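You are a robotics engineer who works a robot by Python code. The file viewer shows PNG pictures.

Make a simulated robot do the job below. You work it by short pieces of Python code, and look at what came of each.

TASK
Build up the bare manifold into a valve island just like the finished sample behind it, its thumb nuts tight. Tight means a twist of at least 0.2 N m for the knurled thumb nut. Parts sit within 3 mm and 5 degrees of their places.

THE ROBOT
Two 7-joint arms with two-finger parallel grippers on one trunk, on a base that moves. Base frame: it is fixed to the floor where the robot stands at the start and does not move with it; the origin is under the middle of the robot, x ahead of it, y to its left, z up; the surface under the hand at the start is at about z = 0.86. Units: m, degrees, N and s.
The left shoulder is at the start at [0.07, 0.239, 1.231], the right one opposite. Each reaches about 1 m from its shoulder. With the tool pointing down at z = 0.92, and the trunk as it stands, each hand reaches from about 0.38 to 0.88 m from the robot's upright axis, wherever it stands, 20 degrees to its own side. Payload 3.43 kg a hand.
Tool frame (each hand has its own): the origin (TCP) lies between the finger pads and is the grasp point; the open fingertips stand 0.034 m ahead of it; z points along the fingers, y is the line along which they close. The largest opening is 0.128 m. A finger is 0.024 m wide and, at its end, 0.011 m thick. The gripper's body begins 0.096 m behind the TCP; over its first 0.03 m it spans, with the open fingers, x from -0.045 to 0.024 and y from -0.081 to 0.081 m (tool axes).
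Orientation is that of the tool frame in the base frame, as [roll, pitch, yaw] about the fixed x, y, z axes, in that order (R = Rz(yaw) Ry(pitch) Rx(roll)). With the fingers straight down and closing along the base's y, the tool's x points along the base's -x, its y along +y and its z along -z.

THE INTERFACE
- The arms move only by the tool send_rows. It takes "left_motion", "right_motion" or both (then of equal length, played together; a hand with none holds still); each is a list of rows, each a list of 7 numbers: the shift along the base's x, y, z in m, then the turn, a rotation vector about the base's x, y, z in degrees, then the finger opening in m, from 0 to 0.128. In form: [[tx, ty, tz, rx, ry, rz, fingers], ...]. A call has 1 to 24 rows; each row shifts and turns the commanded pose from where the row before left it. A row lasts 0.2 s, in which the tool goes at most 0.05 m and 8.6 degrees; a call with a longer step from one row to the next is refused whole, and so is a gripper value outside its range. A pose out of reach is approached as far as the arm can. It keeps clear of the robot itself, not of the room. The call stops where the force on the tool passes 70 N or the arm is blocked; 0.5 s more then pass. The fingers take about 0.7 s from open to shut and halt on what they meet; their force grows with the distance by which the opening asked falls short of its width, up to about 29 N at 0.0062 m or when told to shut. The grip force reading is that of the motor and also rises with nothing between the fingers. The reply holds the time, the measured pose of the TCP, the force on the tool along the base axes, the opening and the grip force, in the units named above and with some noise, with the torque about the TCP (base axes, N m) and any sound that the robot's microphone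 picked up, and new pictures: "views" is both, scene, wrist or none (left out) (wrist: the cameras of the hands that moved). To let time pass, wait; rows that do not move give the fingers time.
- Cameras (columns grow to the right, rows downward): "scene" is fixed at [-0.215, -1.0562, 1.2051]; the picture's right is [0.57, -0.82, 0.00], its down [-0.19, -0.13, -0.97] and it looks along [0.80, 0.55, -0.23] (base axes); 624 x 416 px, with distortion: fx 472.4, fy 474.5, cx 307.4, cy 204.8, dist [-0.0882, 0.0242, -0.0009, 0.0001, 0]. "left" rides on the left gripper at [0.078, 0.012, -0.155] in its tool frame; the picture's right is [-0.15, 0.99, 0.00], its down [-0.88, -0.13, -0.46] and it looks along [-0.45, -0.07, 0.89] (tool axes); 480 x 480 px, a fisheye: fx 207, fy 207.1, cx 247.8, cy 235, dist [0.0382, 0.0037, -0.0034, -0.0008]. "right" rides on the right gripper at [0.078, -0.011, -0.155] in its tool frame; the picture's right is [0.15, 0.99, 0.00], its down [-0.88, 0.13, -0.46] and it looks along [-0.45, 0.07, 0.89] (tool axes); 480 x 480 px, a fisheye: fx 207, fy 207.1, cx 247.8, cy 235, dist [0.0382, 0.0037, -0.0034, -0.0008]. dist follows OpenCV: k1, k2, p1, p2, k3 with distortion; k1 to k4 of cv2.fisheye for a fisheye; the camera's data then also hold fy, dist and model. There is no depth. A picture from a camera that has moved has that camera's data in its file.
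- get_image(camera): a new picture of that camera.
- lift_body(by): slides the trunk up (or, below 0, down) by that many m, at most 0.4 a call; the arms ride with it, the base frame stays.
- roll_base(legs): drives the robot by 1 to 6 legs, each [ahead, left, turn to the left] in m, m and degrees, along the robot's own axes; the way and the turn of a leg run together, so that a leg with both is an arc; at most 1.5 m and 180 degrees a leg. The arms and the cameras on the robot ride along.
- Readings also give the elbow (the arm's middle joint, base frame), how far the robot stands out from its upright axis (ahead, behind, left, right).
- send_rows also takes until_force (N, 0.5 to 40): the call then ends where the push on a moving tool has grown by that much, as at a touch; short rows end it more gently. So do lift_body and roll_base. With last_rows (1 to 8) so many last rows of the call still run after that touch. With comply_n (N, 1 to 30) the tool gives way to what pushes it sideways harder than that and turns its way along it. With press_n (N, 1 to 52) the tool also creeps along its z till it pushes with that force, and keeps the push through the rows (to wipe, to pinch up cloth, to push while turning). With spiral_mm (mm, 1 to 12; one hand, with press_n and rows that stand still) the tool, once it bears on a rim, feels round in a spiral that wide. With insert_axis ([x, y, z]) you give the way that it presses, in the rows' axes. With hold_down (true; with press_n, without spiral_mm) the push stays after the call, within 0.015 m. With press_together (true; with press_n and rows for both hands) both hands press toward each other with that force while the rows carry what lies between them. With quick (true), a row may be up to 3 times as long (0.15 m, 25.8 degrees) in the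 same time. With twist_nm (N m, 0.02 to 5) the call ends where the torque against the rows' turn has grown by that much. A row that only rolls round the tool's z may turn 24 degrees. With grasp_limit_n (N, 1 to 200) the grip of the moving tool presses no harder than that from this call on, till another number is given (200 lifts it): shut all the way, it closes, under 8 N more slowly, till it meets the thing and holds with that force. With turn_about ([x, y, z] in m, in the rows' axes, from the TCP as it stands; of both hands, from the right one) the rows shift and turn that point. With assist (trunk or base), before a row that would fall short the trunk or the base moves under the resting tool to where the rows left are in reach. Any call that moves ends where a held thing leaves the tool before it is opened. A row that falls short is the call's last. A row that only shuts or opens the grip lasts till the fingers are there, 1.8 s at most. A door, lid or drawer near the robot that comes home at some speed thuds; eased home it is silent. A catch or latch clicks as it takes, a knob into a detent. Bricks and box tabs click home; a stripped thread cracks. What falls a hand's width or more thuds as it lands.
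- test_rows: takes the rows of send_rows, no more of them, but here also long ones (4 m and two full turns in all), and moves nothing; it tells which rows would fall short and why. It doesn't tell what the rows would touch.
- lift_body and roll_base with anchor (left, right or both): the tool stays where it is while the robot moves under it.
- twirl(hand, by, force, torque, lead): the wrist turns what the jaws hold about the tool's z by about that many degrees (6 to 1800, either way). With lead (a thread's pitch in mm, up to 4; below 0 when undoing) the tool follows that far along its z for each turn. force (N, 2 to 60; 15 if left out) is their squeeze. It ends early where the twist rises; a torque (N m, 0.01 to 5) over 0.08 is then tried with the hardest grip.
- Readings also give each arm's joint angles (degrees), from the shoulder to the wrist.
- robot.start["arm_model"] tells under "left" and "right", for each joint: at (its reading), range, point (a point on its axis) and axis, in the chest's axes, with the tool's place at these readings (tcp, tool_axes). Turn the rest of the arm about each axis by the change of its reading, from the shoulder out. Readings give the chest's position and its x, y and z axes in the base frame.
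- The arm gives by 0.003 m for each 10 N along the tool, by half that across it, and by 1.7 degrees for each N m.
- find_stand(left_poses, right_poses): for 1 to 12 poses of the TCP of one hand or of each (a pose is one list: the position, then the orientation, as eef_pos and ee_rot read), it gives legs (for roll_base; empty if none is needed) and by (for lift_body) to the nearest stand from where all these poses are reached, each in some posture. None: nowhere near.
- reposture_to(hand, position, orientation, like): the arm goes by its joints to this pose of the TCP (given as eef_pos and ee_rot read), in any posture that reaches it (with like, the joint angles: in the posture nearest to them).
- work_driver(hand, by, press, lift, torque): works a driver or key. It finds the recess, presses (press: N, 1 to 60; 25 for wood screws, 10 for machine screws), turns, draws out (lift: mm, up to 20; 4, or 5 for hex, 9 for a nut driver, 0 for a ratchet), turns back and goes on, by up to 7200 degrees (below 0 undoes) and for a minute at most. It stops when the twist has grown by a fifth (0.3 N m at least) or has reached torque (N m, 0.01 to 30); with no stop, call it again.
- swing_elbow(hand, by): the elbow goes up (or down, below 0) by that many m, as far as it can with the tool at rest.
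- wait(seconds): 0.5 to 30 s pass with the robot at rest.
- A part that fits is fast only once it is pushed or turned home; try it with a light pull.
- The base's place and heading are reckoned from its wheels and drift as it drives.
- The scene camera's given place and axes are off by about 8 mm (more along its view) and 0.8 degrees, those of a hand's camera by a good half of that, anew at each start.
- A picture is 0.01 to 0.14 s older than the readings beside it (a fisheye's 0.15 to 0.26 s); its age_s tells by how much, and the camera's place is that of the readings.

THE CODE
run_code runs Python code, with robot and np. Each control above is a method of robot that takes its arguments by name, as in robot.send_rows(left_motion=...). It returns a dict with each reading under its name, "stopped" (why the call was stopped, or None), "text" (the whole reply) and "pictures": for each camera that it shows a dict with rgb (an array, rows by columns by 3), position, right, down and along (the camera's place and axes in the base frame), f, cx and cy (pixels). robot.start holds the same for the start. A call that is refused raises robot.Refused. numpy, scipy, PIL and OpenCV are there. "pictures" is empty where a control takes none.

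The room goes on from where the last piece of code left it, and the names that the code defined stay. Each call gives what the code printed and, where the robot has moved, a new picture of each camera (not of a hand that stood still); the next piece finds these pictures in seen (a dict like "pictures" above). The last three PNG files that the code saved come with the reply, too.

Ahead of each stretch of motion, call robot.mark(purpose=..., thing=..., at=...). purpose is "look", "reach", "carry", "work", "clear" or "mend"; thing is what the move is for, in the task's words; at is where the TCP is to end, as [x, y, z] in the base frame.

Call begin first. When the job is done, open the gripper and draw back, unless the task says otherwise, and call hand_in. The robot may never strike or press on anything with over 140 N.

Request:
begin()

```text
The code runs in /workdir/runs/start0.
t: 0.0
left_eef_pos: [0.651, -0.022, 1.1541]
left_ee_rot: [179.9, 0.0, 179.9]
left_wrist_force: [-0.1, -0.6, 0.2]
left_ft_torque: [0.02, -0.02, 0.02]
left_opening: 0.1281
left_grasp_force: 0.0
left_joint angles: [99.6, 8.3, -79.4, 74.2, -84.0, 103.9, -112.4]
left_elbow: [0.4911, 0.2676, 1.3101]
right_eef_pos: [0.4166, -0.4352, 1.2205]
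right_ee_rot: [179.9, -0.1, 179.9]
right_wrist_force: [0.0, 0.4, 0.9]
right_ft_torque: [-0.01, 0.01, -0.03]
right_opening: 0.128
right_grasp_force: 0.1
right_joint angles: [-5.8, 119.0, 23.2, 118.5, -57.3, 89.3, -144.2]
right_elbow: [0.1231, -0.6082, 1.4468]
trunk travel left (down, up): [-0.711, 0.229]
robot x, y, heading: [0.0046, -0.0017, -0.1]
stands out: [0.702, 0.299, 0.344, 0.698]
chest position: [0.0038, -0.0021, 1.2309]
chest axes: [[1.0, 0.0, -0.0036], [0.0, 1.0, 0.0018], [0.0036, -0.0018, 1.0]]
at 0 s; pictures: scene, right, left
```

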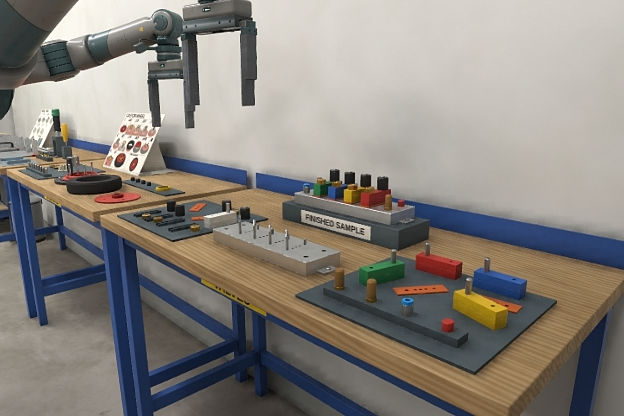

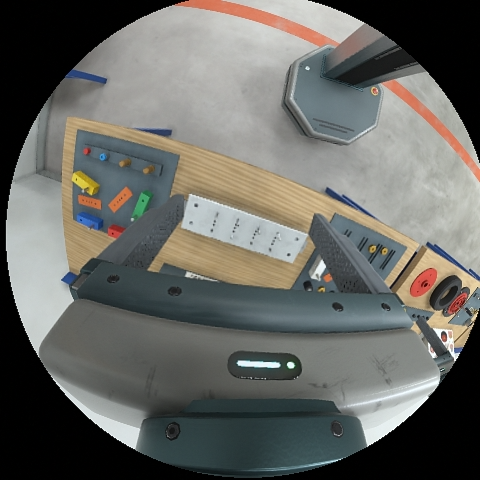

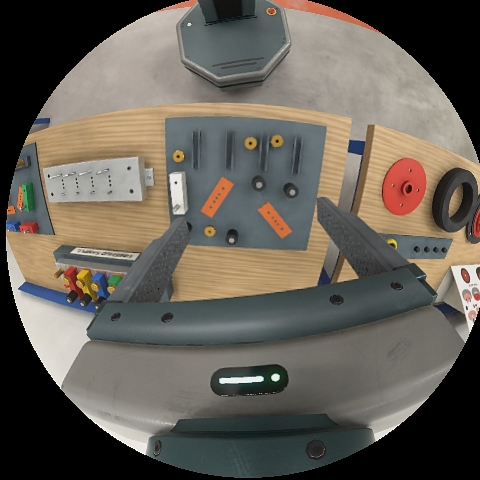

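```python
import numpy as np, cv2, json
from PIL import Image
print(robot.start.keys())
P=robot.start['pictures']
for k,v in P.items():
    print(k,{a:(b if a!='rgb' else b.shape) for a,b in v.items()})
def crop(p,box,s=4,name='c.png'):
    im=Image.fromarray(p['rgb'] if isinstance(p,dict) else p).crop(box)
    im=im.resize((im.width*s,im.height*s),Image.LANCZOS); im.save(name)
crop(P['scene'],(270,150,450,260),6,'a.png')
crop(P['scene'],(280,225,570,385),4,'b.png')
crop(P['scene'],(105,185,355,290),5,'c.png')
print(robot.start['arm_model'])
print([m for m in dir(robot) if not m.startswith('_')])
```

```text
dict_keys(['stopped', 'text', 't', 'left_eef_pos', 'left_ee_rot', 'left_wrist_force', 'left_ft_torque', 'left_opening', 'left_grasp_force', 'left_joint angles', 'left_elbow', 'right_eef_pos', 'right_ee_rot', 'right_wrist_force', 'right_ft_torque', 'right_opening', 'right_grasp_force', 'right_joint angles', 'right_elbow', 'trunk travel left (down, up)', 'robot x, y, heading', 'stands out', 'chest position', 'chest axes', 'pictures', 'arm_model'])
scene {'position': array([-0.215 , -1.0562,  1.2051]), 'right': array([ 0.5655, -0.8247,  0.    ]), 'down': array([-0.1863, -0.1278, -0.9741]), 'along': array([ 0.8034,  0.5509, -0.2259]), 'f': 472.4, 'cx': 307.4, 'cy': 204.8, 'fy': 474.5, 'dist': array([-0.0882,  0.0242, -0.0009,  0.0001,  0.    ]), 'model': 'radial', 'age_s': 0.047, 'rgb': (416, 624, 3)}
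right {'position': array([ 0.3394, -0.4467,  1.3764]), 'right': array([-0.1474,  0.9891,  0.0011]), 'down': array([0.8811, 0.1308, 0.4544]), 'along': array([ 0.4493,  0.0679, -0.8908]), 'f': 207.0, 'cx': 247.8, 'cy': 235.0, 'fy': 207.1, 'dist': array([ 0.0382,  0.0037, -0.0034, -0.0008]), 'model': 'fisheye', 'age_s': 0.203, 'rgb': (480, 480, 3)}
left {'position': array([ 0.5729, -0.0115,  1.3101]), 'right': array([0.1461, 0.9893, 0.0018]), 'down': array([ 0.8795, -0.1307,  0.4576]), 'along': array([ 0.453 , -0.0653, -0.8891]), 'f': 207.0, 'cx': 247.8, 'cy': 235.0, 'fy': 207.1, 'dist': array([ 0.0382,  0.0037, -0.0034, -0.0008]), 'model': 'fisheye', 'age_s': 0.219, 'rgb': (480, 480, 3)}
{'left': {'at': [99.59, 8.26, -79.42, 74.23, -84.03, 103.88, -112.43], 'range': [[-66.0, 170.0], [-23.0, 147.0], [-147.0, 147.0], [2.0, 144.0], [-164.0, 164.0], [-115.0, 115.0], [-172.0, 172.0]], 'point': [[0.0655, 0.1655, 0.0003], [0.0655, 0.2416, 0.0002], [0.1909, 0.2601, 0.0218], [0.4868, 0.2716, 0.0789], [0.5562, 0.1881, 0.1087], [0.6407, -0.0171, 0.1647], [0.641, -0.0173, 0.1097]], 'axis': [[0.0, -1.0, 0.0018], [-0.1702, 0.0018, 0.9854], [-0.9752, -0.144, -0.1681], [0.1933, -0.1834, -0.9639], [-0.3689, 0.8967, -0.2446], [0.9243, 0.3815, 0.0049], [-0.0063, 0.0026, 1.0]], 'slides': [False, False, False, False, False, False, False], 'tcp': [0.6421, -0.0177, -0.0713], 'tool_axes': [[-1.0, 0.0001, -0.0063], [0.0001, 1.0, -0.0026], [0.0063, -0.0026, -1.0]]}, 'right': {'at': [-5.85, 119.0, 23.17, 118.47, -57.27, 89.26, -144.24], 'range': [[-66.0, 170.0], [-23.0, 147.0], [-147.0, 147.0], [2.0, 144.0], [-164.0, 164.0], [-115.0, 115.0], [-172.0, 172.0]], 'point': [[0.0655, -0.1611, 0.0009], [0.0655, -0.2372, 0.001], [0.0716, -0.3495, 0.0632], [0.1169, -0.6053, 0.2166], [0.2204, -0.5644, 0.2334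], [0.4061, -0.4306, 0.2313], [0.4064, -0.4308, 0.1763]], 'axis': [[0.0, -1.0, 0.0018], [-0.9952, 0.0002, 0.0983], [0.0476, -0.8738, 0.484], [-0.3126, 0.4472, 0.838], [0.8113, 0.5846, -0.0094], [-0.5847, 0.8112, -0.0058], [0.0063, -0.0026, -1.0]], 'slides': [False, False, False, False, False, False, False], 'tcp': [0.4076, -0.4312, -0.0047], 'tool_axes': [[-1.0, -0.0003, -0.0063], [-0.0003, 1.0, -0.0026], [0.0063, -0.0026, -1.0]]}}
['Refused', 'start']
at 0 s; pictures: a.png, b.png, c.png
```

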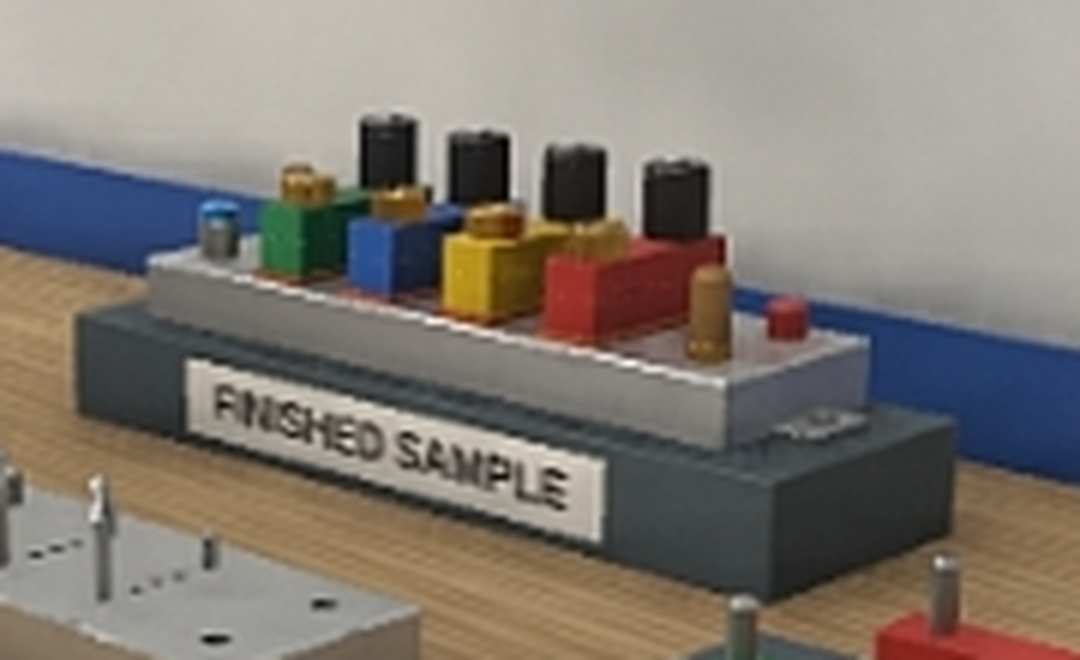

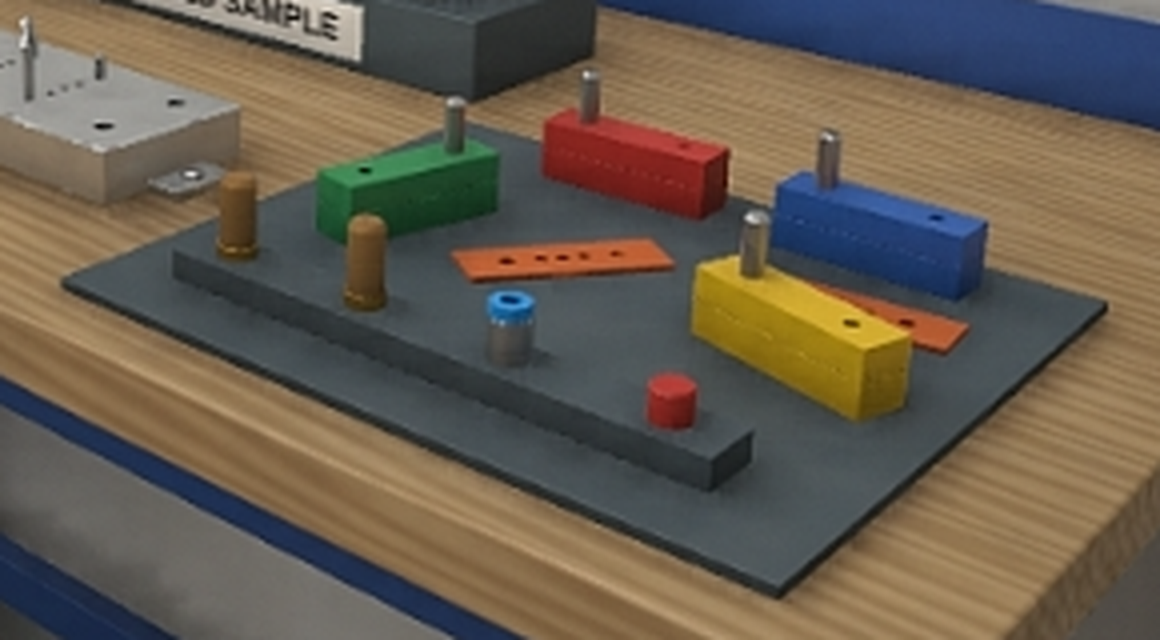

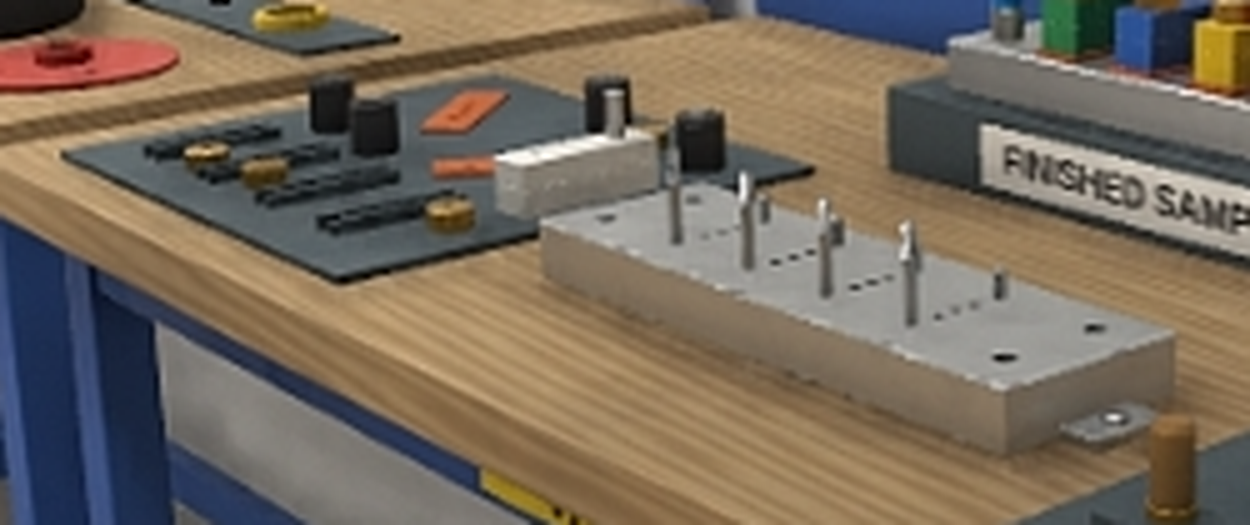

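```python
crop(P['left'],(155,105,335,265),6,'a.png')
crop(P['left'],(0,140,170,320),6,'b.png')
crop(P['right'],(55,110,335,300),4,'c.png')
```

```text
at 0 s; pictures: a.png, b.png, c.png
```

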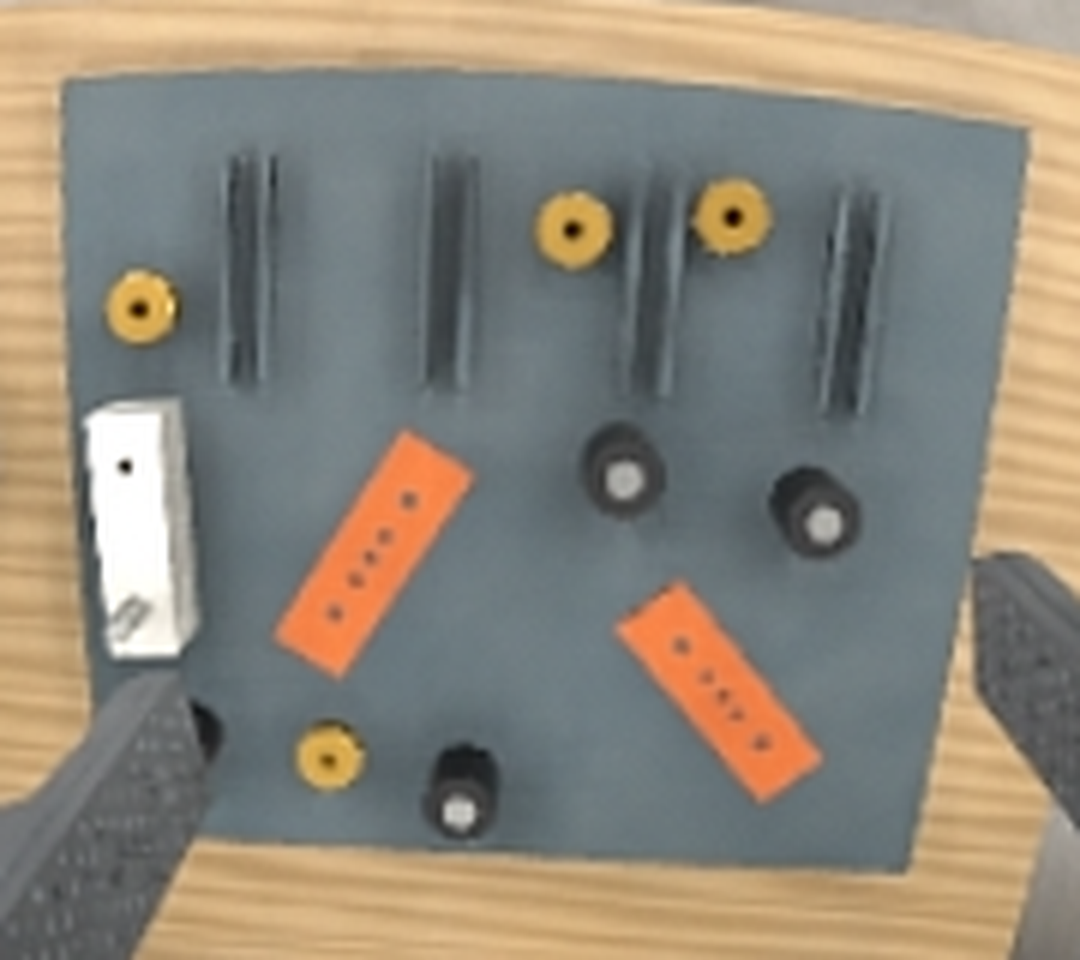

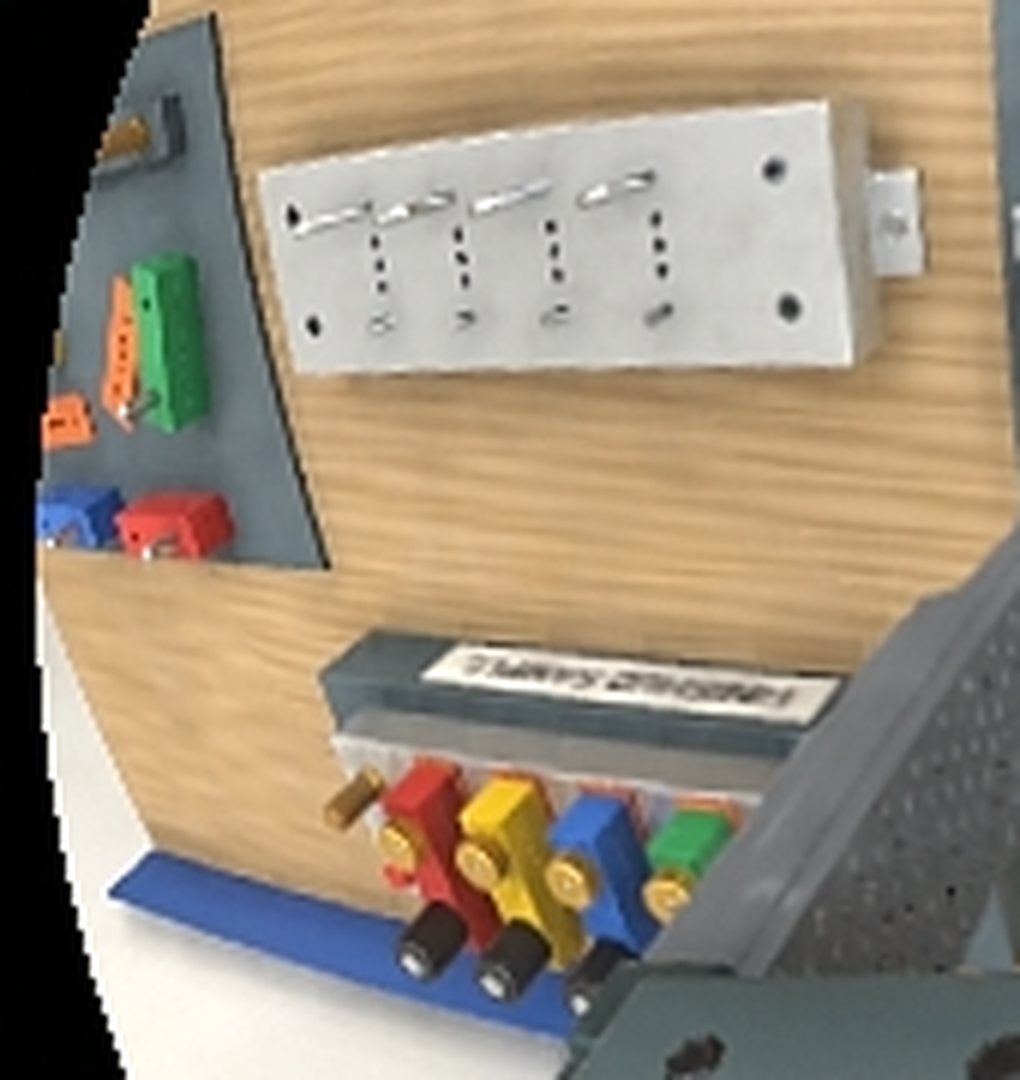

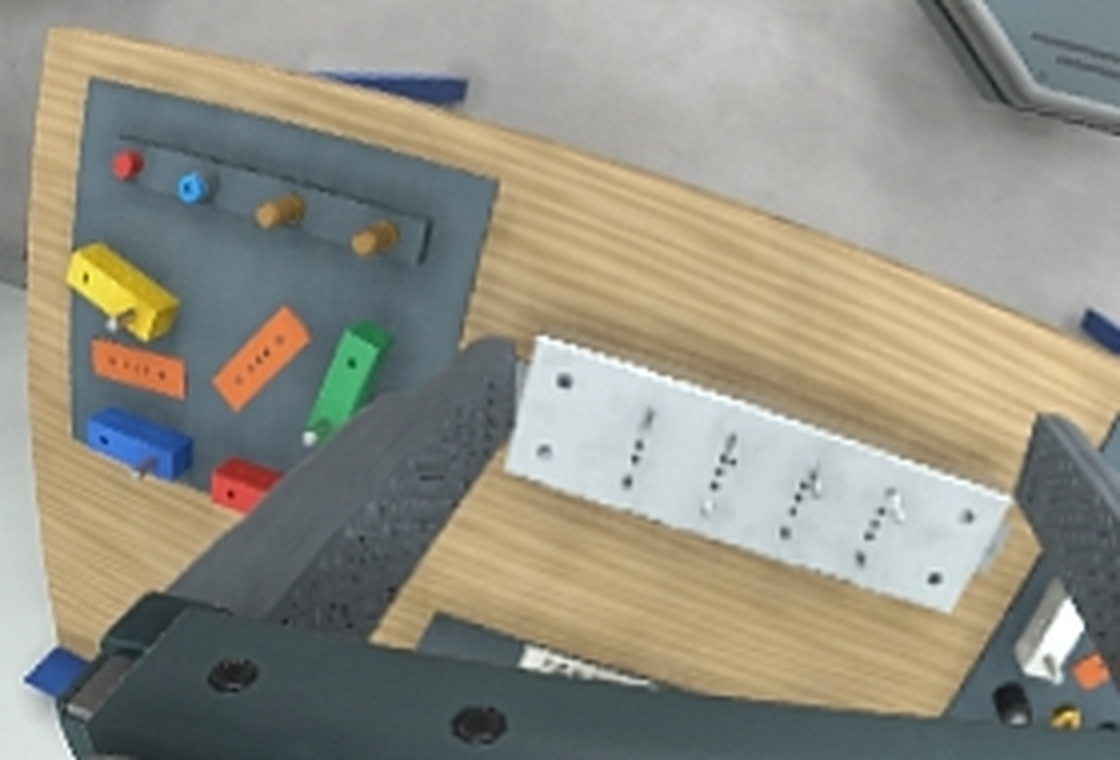

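```python
lib = r'''
import numpy as np, cv2
from PIL import Image, ImageDraw
from scipy.spatial.transform import Rotation as Rot
from scipy.optimize import least_squares
np.set_printoptions(precision=4,suppress=True,linewidth=160)
def camR(p): return np.stack([p['right'],p['down'],p['along']],1)
def proj_c(p,Xc):
    d=p['dist']
    if p['model']=='fisheye':
        r=np.hypot(Xc[...,0],Xc[...,1]); th=np.arctan2(r,Xc[...,2])
        td=th*(1+d[0]*th**2+d[1]*th**4+d[2]*th**6+d[3]*th**8)
        s=td/np.maximum(r,1e-12)
        return np.stack([p['cx']+p['f']*Xc[...,0]*s,p['cy']+p['fy']*Xc[...,1]*s],-1)
    x=Xc[...,0]/Xc[...,2]; y=Xc[...,1]/Xc[...,2]; r2=x*x+y*y
    k=1+d[0]*r2+d[1]*r2**2+d[4]*r2**3
    xd=x*k+2*d[2]*x*y+d[3]*(r2+2*x*x); yd=y*k+d[2]*(r2+2*y*y)+2*d[3]*x*y
    return np.stack([p['cx']+p['f']*xd,p['cy']+p['fy']*yd],-1)
def proj(p,X):
    X=np.asarray(X,float)
    return proj_c(p,(X-p['position'])@camR(p))
def ray_c(p,uv):
    x=(uv[0]-p['cx'])/p['f']; y=(uv[1]-p['cy'])/p['fy']; d=p['dist']
    if p['model']=='fisheye':
        td=np.hypot(x,y); th=td
        for i in range(30): th=td/(1+d[0]*th**2+d[1]*th**4+d[2]*th**6+d[3]*th**8)
        v=np.array([x/td*np.sin(th),y/td*np.sin(th),np.cos(th)])
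    else:
        K=np.array([[p['f'],0,p['cx']],[0,p['fy'],p['cy']],[0,0,1]])
        q=cv2.undistortPoints(np.array([[uv]],float),K,np.array(d))[0,0]
        v=np.array([q[0],q[1],1.]); v/=np.linalg.norm(v)
    return v
def ray(p,uv):
    v=camR(p)@ray_c(p,uv); return v/np.linalg.norm(v)
def onz(p,uv,z):
    v=ray(p,uv); return p['position']+v*(z-p['position'][2])/v[2]
def tri(obs):
    A=np.zeros((3,3)); b=np.zeros(3)
    for p,uv in obs:
        v=ray(p,uv); M=np.eye(3)-np.outer(v,v); A+=M; b+=M@p['position']
    X=np.linalg.solve(A,b)
    return X,[np.round(proj(p,X)-uv,1) for p,uv in obs]
def ortho_raw(p,xr,yr,z,res):
    xs=np.arange(xr[1],xr[0],-res); ys=np.arange(yr[1],yr[0],-res)
    X,Y=np.meshgrid(xs,ys,indexing='ij')
    uv=proj(p,np.stack([X,Y,np.full_like(X,z)],-1)).astype(np.float32)
    return cv2.remap(p['rgb'],uv[...,0],uv[...,1],cv2.INTER_CUBIC),xs,ys
def ortho(p,xr,yr,z,res=0.0004,name='o.png',grid=0.02,marks=(),lines=()):
    # up = +x, left = +y
    im,xs,ys=ortho_raw(p,xr,yr,z,res)
    im=Image.fromarray(np.clip(im,0,255).astype(np.uint8)); d=ImageDraw.Draw(im,'RGBA')
    if grid:
        for x in np.arange(np.ceil(xr[0]/grid)*grid,xr[1],grid):
            r=(xr[1]-x)/res; d.line([(0,r),(im.width,r)],fill=(0,255,255,50)); d.text((2,r),'%.3f'%x,fill=(255,0,255,255))
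        for y in np.arange(np.ceil(yr[0]/grid)*grid,yr[1],grid):
            c=(yr[1]-y)/res; d.line([(c,0),(c,im.height)],fill=(0,255,255,50)); d.text((c+1,2),'%.3f'%y,fill=(255,0,255,255))
    for m in marks:
        r=(xr[1]-m[0])/res; c=(yr[1]-m[1])/res
        d.line([(c-6,r),(c+6,r)],fill=(255,0,0,255)); d.line([(c,r-6),(c,r+6)],fill=(255,0,0,255))
    for L in lines:
        d.line([((yr[1]-m[1])/res,(xr[1]-m[0])/res) for m in L],fill=(255,0,0,200))
    if name: im.save(name)
    return im
def zoom(p,box,s=6,name='z.png',marks=(),lines=(),grid=10,gamma=1.0):
    a=p['rgb'] if isinstance(p,dict) else p
    a=np.clip(a,0,255)
    if gamma!=1: a=255*(a/255.)**gamma
    box=[int(round(b)) for b in box]
    im=Image.fromarray(a.astype(np.uint8)).crop(box)
    im=im.resize((im.width*s,im.height*s),Image.BICUBIC); d=ImageDraw.Draw(im,'RGBA')
    f=lambda uv:((uv[0]+0.5-box[0])*s,(uv[1]+0.5-box[1])*s)
    if grid:
        for u in range(-(-box[0]//grid)*grid,box[2],grid):
            c=f((u,0))[0]; d.line([(c,0),(c,8)],fill=(255,0,255,255)); d.text((c+2,0),str(u),fill=(255,0,255,255))
            for v in range(-(-box[1]//grid)*grid,box[3],grid):
                c,r=f((u,v)); d.point([(c,r),(c+1,r),(c-1,r),(c,r+1),(c,r-1)],fill=(0,255,255,200))
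        for v in range(-(-box[1]//grid)*grid,box[3],grid):
            r=f((0,v))[1]; d.line([(0,r),(8,r)],fill=(255,0,255,255)); d.text((0,r+1),str(v),fill=(255,0,255,255))
    for m in marks:
        m=np.asarray(m,float)
        c,r=f(proj(p,m) if len(m)==3 else m); d.line([(c-5,r),(c+5,r)],fill=(255,0,0,255)); d.line([(c,r-5),(c,r+5)],fill=(255,0,0,255))
    for L in lines:
        L=np.asarray(L,float); L=proj(p,L) if L.shape[1]==3 else L
        d.line([f(q) for q in L],fill=(0,255,0,170))
    if name: im.save(name)
    return im
def hcat(ims,name):
    W=sum(i.width for i in ims); H=max(i.height for i in ims); o=Image.new('RGB',(W,H)); x=0
    for i in ims: o.paste(i,(x,0)); x+=i.width
    if name: o.save(name)
    return o
def vcat(ims,name):
    H=sum(i.height for i in ims); W=max(i.width for i in ims); o=Image.new('RGB',(W,H)); x=0
    for i in ims: o.paste(i,(0,x)); x+=i.height
    if name: o.save(name)
    return o
'''
open('lib1.py','w').write(lib); exec(lib)
r=robot.get_image(camera='left'); print(r['text'], r.keys())
ortho(P['left'],(0.44,0.84),(-0.22,0.2),0.863,name='a.png')
ortho(P['right'],(0.44,0.84),(-0.9,-0.48),0.863,name='b.png')
ortho(P['right'],(0.44,0.84),(-0.56,-0.14),0.89,name='c.png')
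```

```text
taken dict_keys(['stopped', 'text', 'taken', 'pictures'])
at 0 s; pictures: a.png, b.png, c.png
```

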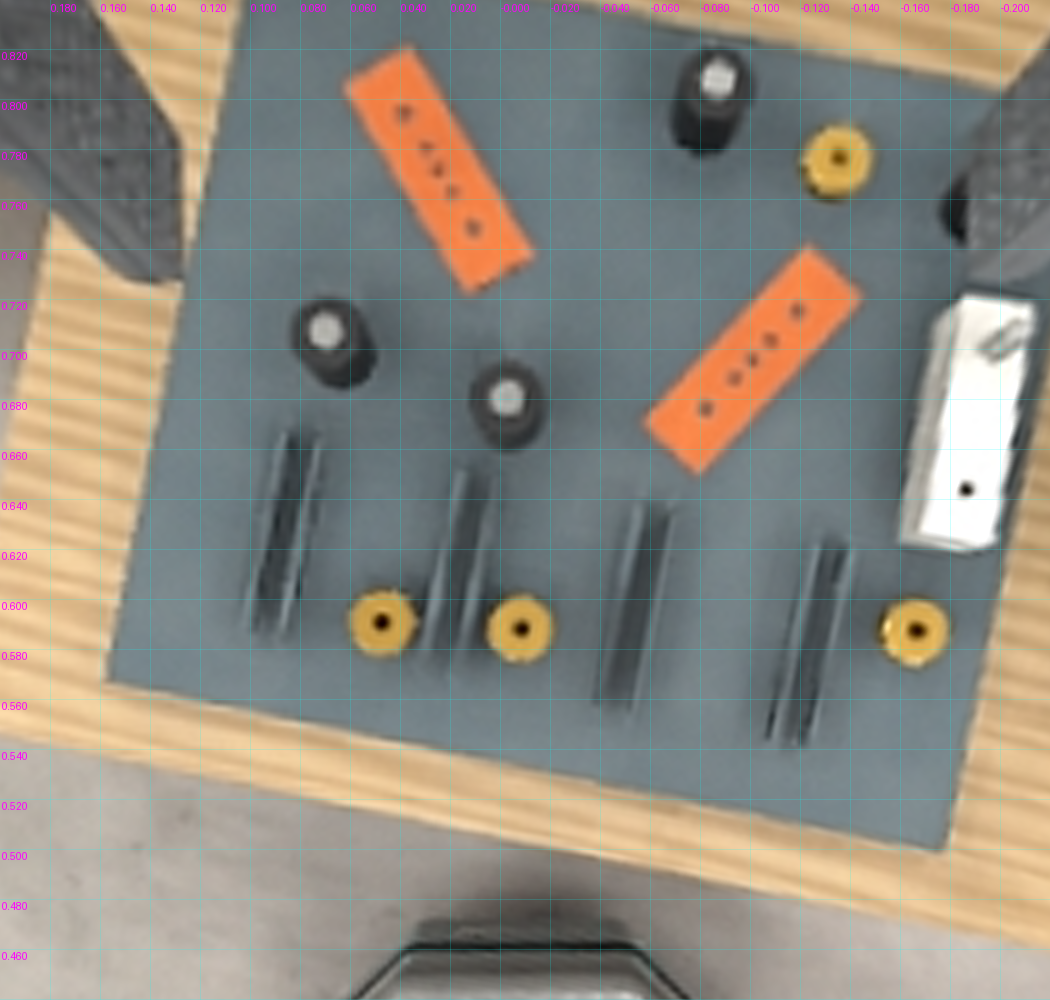

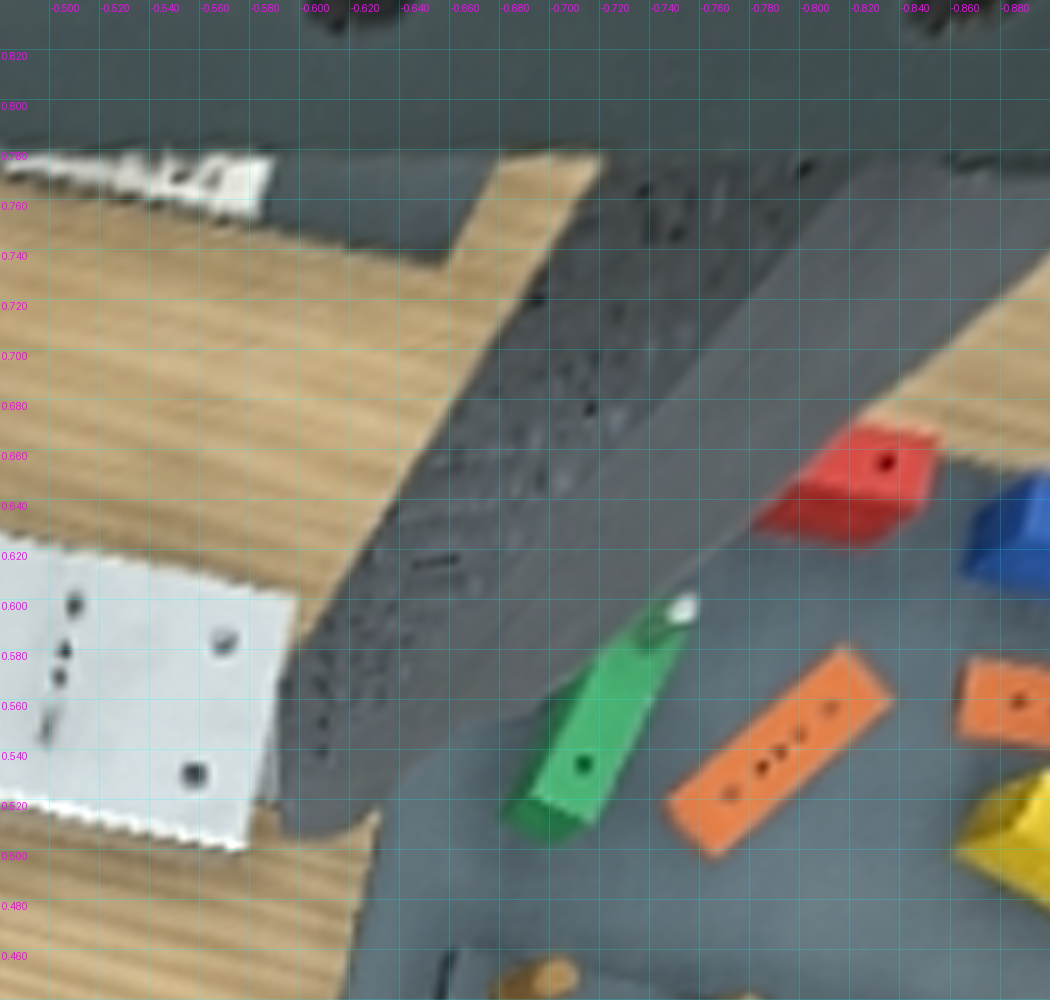

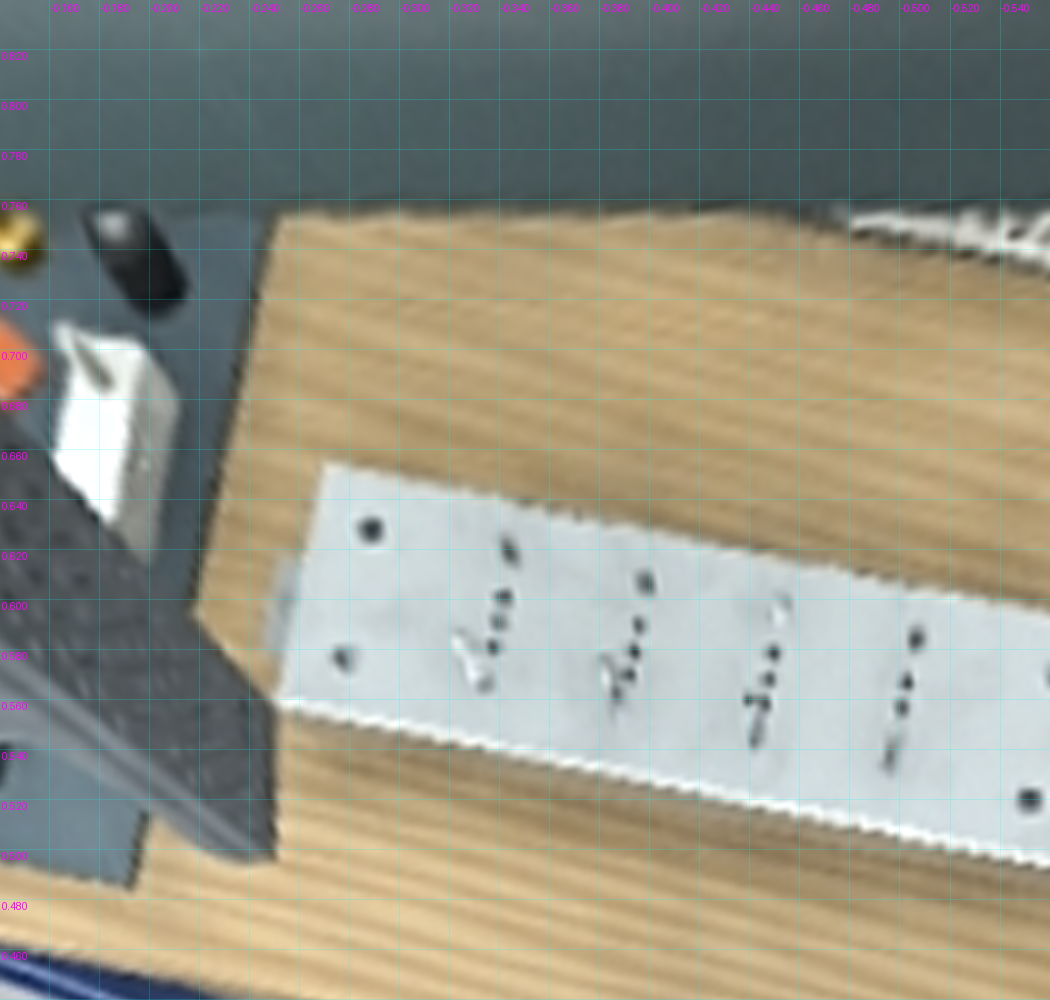

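```python
import time
def grab(cam,n=4):
    ps=[robot.get_image(camera=cam)['pictures'][cam] for i in range(n)]
    p=dict(ps[-1]); st=np.stack([q['rgb'].astype(np.float32) for q in ps])
    p['rgb']=st.mean(0); p['sd']=st.std(0).mean()
    p['possd']=np.std([q['position'] for q in ps],0)
    for k in ('position','right','down','along'): p[k]=np.mean([q[k] for q in ps],0)
    return p
t0=time.time()
S0=grab('scene',8); L0=grab('left',8); R0=grab('right',8)
print(time.time()-t0)
for p in (S0,L0,R0): print(p['sd'],p['possd'],p['position'],p['along'])
zoom(S0,(205,205,350,285),8,'a.png')
zoom(L0,(35,145,165,215),9,'b.png')
zoom(R0,(175,185,315,270),8,'c.png')
```

```text
9.59587574005127
0.6897098 [0. 0. 0.] [-0.215  -1.0562  1.2051] [ 0.8034  0.5509 -0.2259]
2.8712893 [0. 0. 0.] [ 0.5729 -0.0115  1.3101] [ 0.453  -0.0653 -0.8891]
4.4752526 [0. 0. 0.] [ 0.3394 -0.4467  1.3764] [ 0.4493  0.0679 -0.8908]
at 0 s; pictures: a.png, b.png, c.png
```

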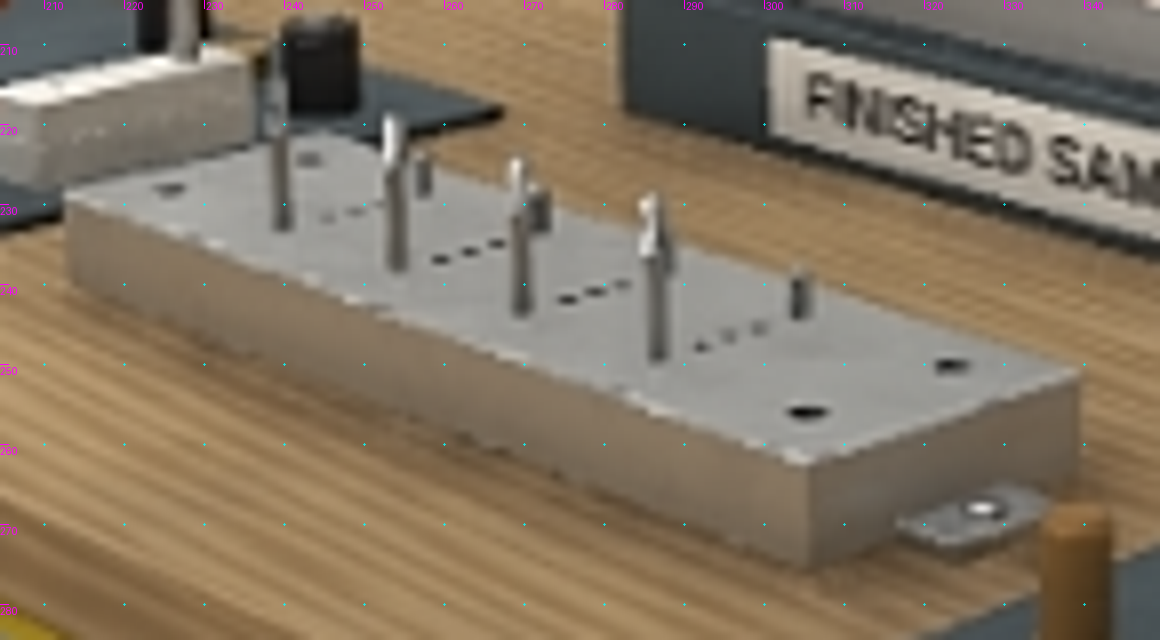

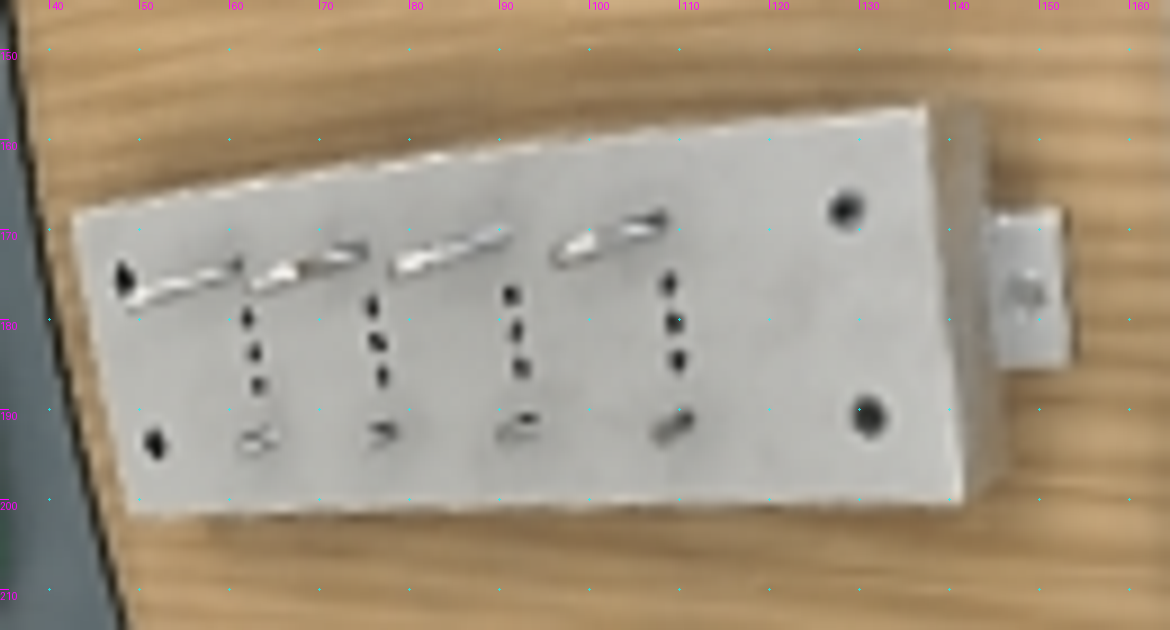

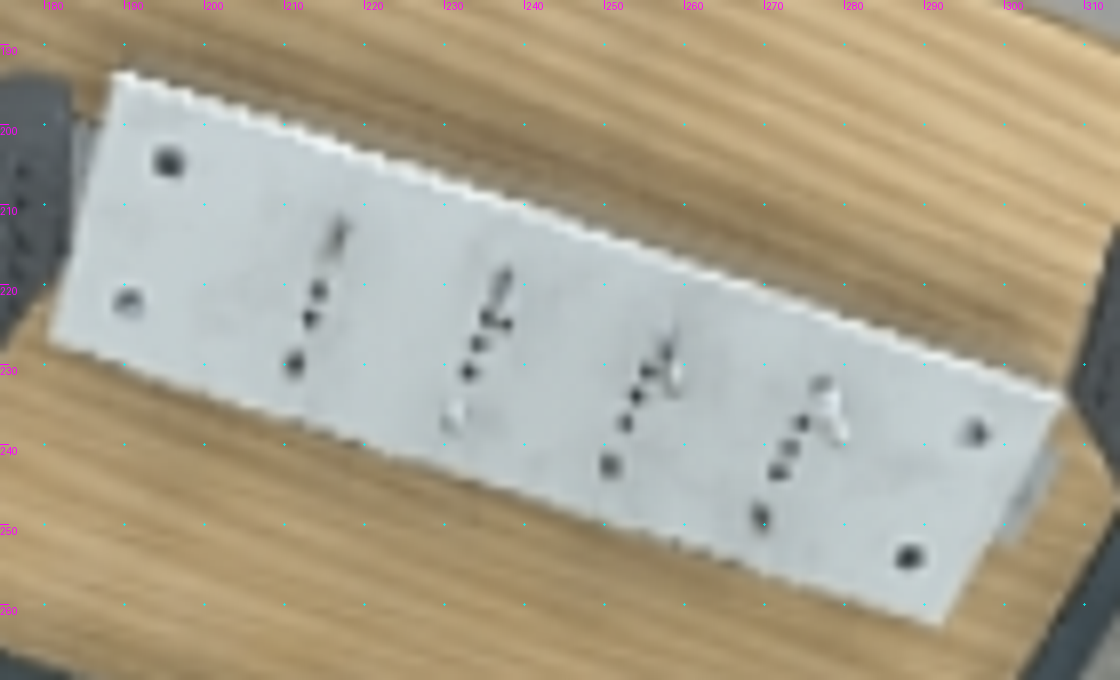

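```python
def zp(box,s): return lambda c,r: np.array([box[0]+c/s-0.5,box[1]+r/s-0.5])
zs=zp((205,205),8); zl=zp((35,145),9); zr=zp((175,185),8)
pts={'FL':(zs(171,189),zl(846,209),zr(976,433)),
'BL':(zs(308,159),zl(869,416),zr(908,557)),
'FR':(zs(807,412),zl(124,279),zr(169,162)),
'BR':(zs(951,365),zl(155,443),zr(128,302)),
'cFL':(zs(64,195),zl(927,103),zr(1066,397)),
'cFR':(zs(806,464),zl(70,213),zr(113,70)),
'cBR':(zs(1079,372),zl(128,515),zr(48,340)),
's1b':(zs(283,229),zl(661,219),zr(822,384)),
's1t':(zs(275,70),zl(553,261),zr(841,440)),
}
for k,(a,b,c) in pts.items():
    print(k,tri([(S0,a),(L0,b),(R0,c)]),tri([(L0,b),(R0,c)])[0])
def height(p,uvb,uvt,zb):
    B=onz(p,uvb,zb); zz=np.linspace(-0.1,0.15,2501)
    e=np.linalg.norm(proj(p,B+np.outer(zz,[0,0,1]))-uvt,axis=1); return B,zz[e.argmin()]
print('manifold h',height(S0,zs(806,464),zs(807,570),0.89))
print('stud',height(S0,zs(658,358),zs(651,192),0.89))
print('pin',height(S0,zs(800,317),zs(799,268),0.89))
zb=zp((280,225),4)
print('valve',height(S0,zb(862,420),zb(863,349),0.863))
print('stem',height(S0,zb(753,273),zb(756,213),0.895))
print('rack',height(S0,zb(712,491),zb(714,460),0.863))
print('sil',height(S0,zb(365,302),zb(367,218),0.877))
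print('fit',height(S0,zb(511,358),zb(511,300),0.877))
print('plug',height(S0,zb(671,419),zb(672,383),0.877))
zc=zp((105,185),5)
print('coil',height(S0,zc(376,150),zc(373,102),0.863))
print('nut',height(S0,zc(450,223),zc(449,205),0.863))
zoom(S0,(285,160,365,215),14,'a.png',gamma=0.8)
zoom(S0,(110,190,270,245),8,'b.png',gamma=0.7)
ortho(R0,(0.30,0.74),(-1.02,-0.56),0.863,name='c.png')
```

```text
FL (array([ 0.5792, -0.2759,  0.8917]), [array([1.1, 0.6]), array([-0.2, -2. ]), array([0.4, 1.3])]) [ 0.5809 -0.2776  0.8872]
BL (array([ 0.6306, -0.2864,  0.8915]), [array([1.5, 0.4]), array([-0.2, -2.1]), array([0.7, 1.2])]) [ 0.6332 -0.2888  0.8867]
FR (array([ 0.5222, -0.5495,  0.8926]), [array([1.5, 0.3]), array([-0.4, -1.7]), array([0.6, 1.4])]) [ 0.5238 -0.5539  0.8875]
BR (array([ 0.5726, -0.5604,  0.893 ]), [array([1.7, 0.3]), array([-0.4, -1.9]), array([0.8, 1.6])]) [ 0.575  -0.5659  0.887 ]
cFL (array([ 0.5613, -0.2476,  0.8895]), [array([0.9, 0.6]), array([-0.3, -1.5]), array([0.4, 1. ])]) [ 0.5625 -0.2489  0.8856]
cFR (array([ 0.4946, -0.5689,  0.8913]), [array([1.8, 0.2]), array([-0.4, -1.8]), array([0.8, 1.4])]) [ 0.4961 -0.5741  0.8857]
cBR (array([ 0.5904, -0.5883,  0.8922]), [array([ 1.7, -0.1]), array([-0.2, -1.9]), array([0.7, 1.5])]) [ 0.5929 -0.5935  0.8874]
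s1b (array([ 0.5678, -0.3321,  0.8918]), [array([1.2, 0.4]), array([-0.3, -1.6]), array([0.6, 1. ])]) [ 0.5694 -0.3342  0.8878]
s1t (array([ 0.5668, -0.3321,  0.938 ]), [array([1.3, 1.1]), array([-0.7, -2.5]), array([0.7, 2.1])]) [ 0.5688 -0.3349  0.9317]
manifold h (array([ 0.4966, -0.5632,  0.89  ]), np.float64(-0.027300000000000005))
stud (array([ 0.541 , -0.4851,  0.89  ]), np.float64(0.04519999999999999))
pin (array([ 0.591 , -0.4959,  0.89  ]), np.float64(0.013800000000000007))
valve (array([ 0.4748, -0.9281,  0.863 ]), np.float64(0.028999999999999998))
stem (array([ 0.515 , -0.8718,  0.895 ]), np.float64(0.025900000000000006))
rack (array([ 0.3922, -0.8959,  0.863 ]), np.float64(0.0121))
sil (array([ 0.439 , -0.7347,  0.877 ]), np.float64(0.037000000000000005))
fit (array([ 0.424 , -0.8056,  0.877 ]), np.float64(0.0242))
plug (array([ 0.4096, -0.8741,  0.877 ]), np.float64(0.014200000000000004))
coil (array([0.6829, 0.0183, 0.863 ]), np.float64(0.028999999999999998))
nut (array([ 0.6002, -0.1363,  0.863 ]), np.float64(0.009800000000000003))
at 0 s; pictures: a.png, b.png, c.png
```

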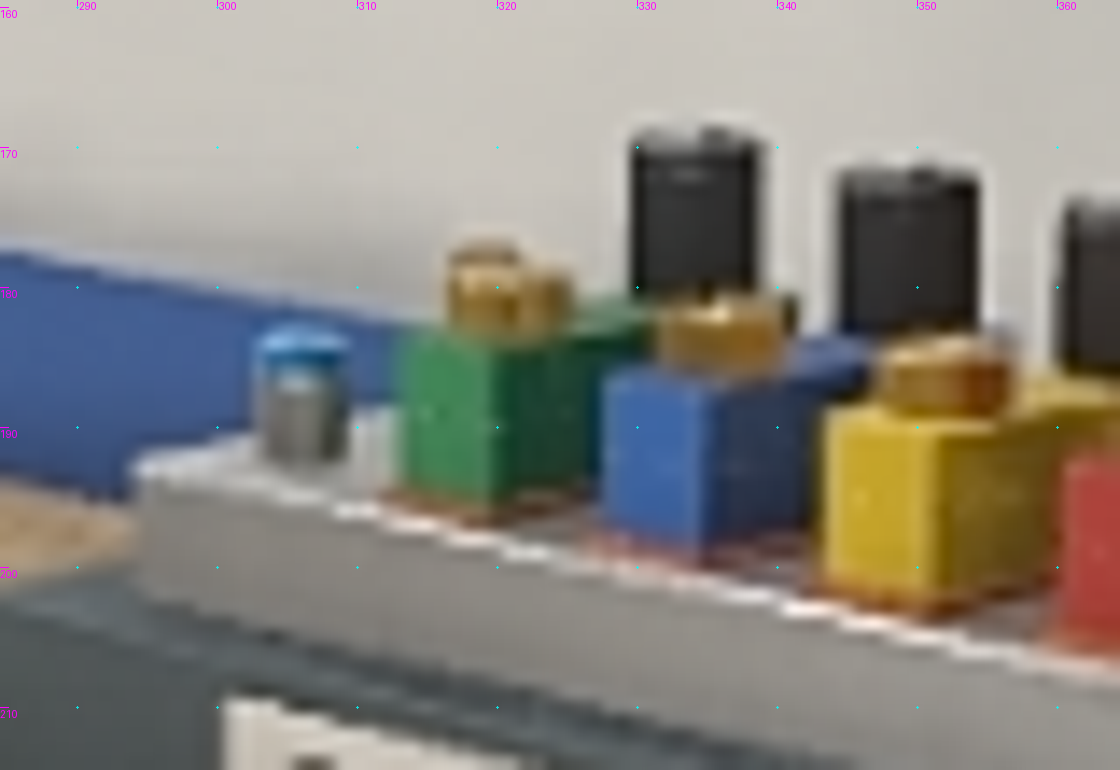

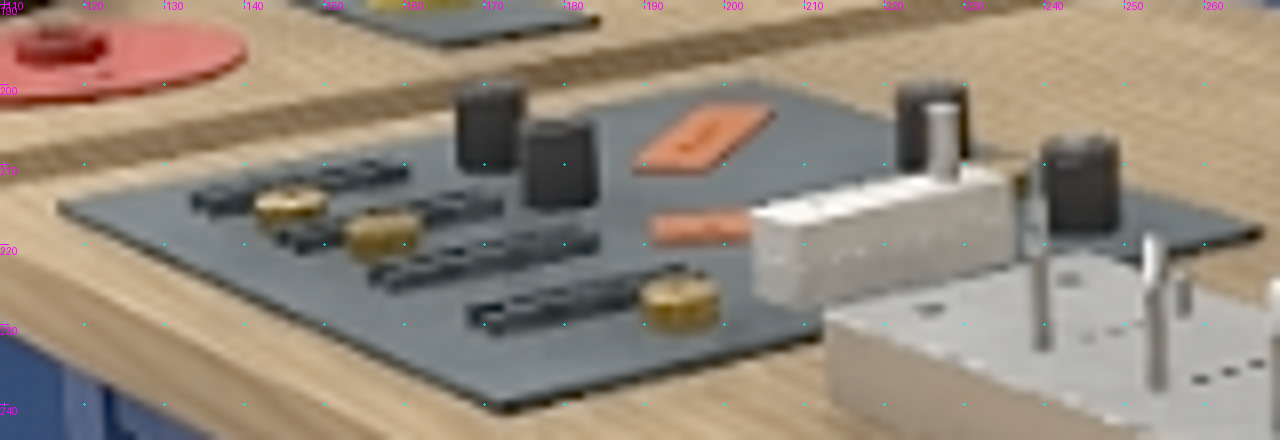

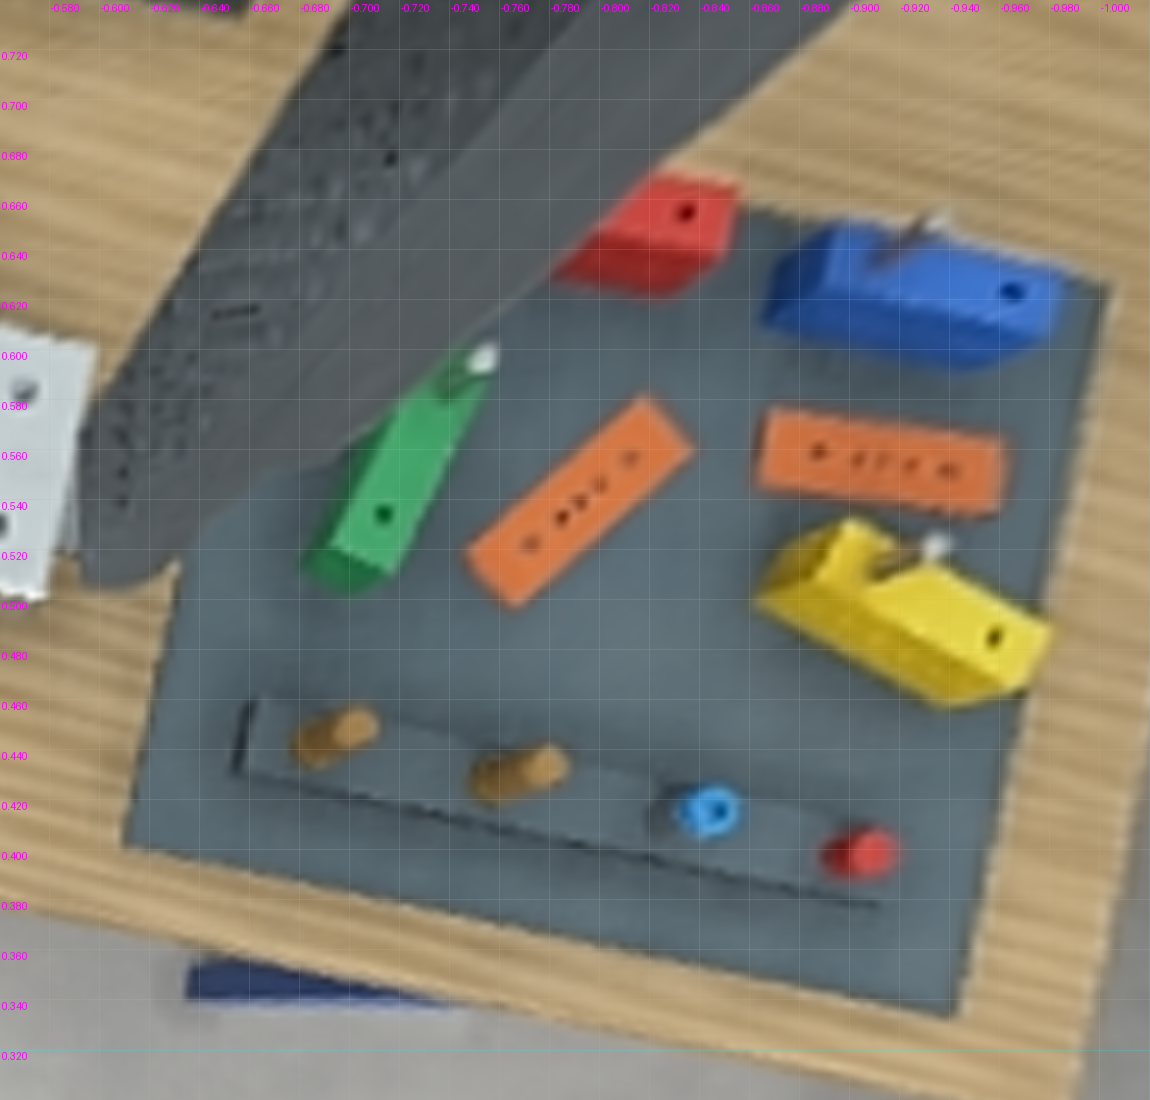

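```python
robot.mark(purpose='reach',thing='gaskets and the bare manifold',at=[0.65,-0.46,1.154])
r=robot.roll_base(legs=[[0.046,-0.301,-11.6]])
print(r['text'])
last=r
L1=grab('left',8); R1=grab('right',8)
Image.fromarray(L1['rgb'].astype(np.uint8)).resize((960,960),Image.BICUBIC).save('a.png')
Image.fromarray(R1['rgb'].astype(np.uint8)).resize((960,960),Image.BICUBIC).save('b.png')
for p in (L1,R1): print(p['possd'],p['position'],p['along'])
```

```text
t: 2.9
left_eef_pos: [0.6524, -0.4418, 1.1544]
left_ee_rot: [179.9, -0.2, 169.2]
left_wrist_force: [0.0, 1.2, -0.3]
left_ft_torque: [0.0, 0.0, 0.03]
left_opening: 0.1281
left_grasp_force: 0.1
left_joint angles: [99.6, 8.3, -79.4, 74.1, -84.0, 103.9, -112.5]
left_elbow: [0.5534, -0.1266, 1.3085]
right_eef_pos: [0.3448, -0.8043, 1.2216]
right_ee_rot: [179.9, -0.1, 169.1]
right_wrist_force: [0.4, -0.2, -0.5]
right_ft_torque: [-0.02, -0.02, 0.0]
right_opening: 0.128
right_grasp_force: 0.1
right_joint angles: [-5.9, 119.0, 23.2, 118.4, -57.2, 89.3, -144.3]
right_elbow: [0.0244, -0.9205, 1.4457]
trunk travel left (down, up): [-0.711, 0.229]
robot x, y, heading: [0.0163, -0.3025, -10.8]
stands out: [0.702, 0.299, 0.344, 0.697]
chest position: [0.0218, -0.3015, 1.2305]
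chest axes: [[0.9823, -0.1872, -0.0036], [0.1872, 0.9823, 0.0012], [0.0033, -0.0019, 1.0]]
[0. 0. 0.] [ 0.5793 -0.4158  1.311 ] [ 0.4291 -0.148  -0.891 ]
[0. 0. 0.] [ 0.2684 -0.8012  1.3785] [ 0.453  -0.0176 -0.8913]
at 3 s; pictures: scene, right, left, a.png, b.png
```

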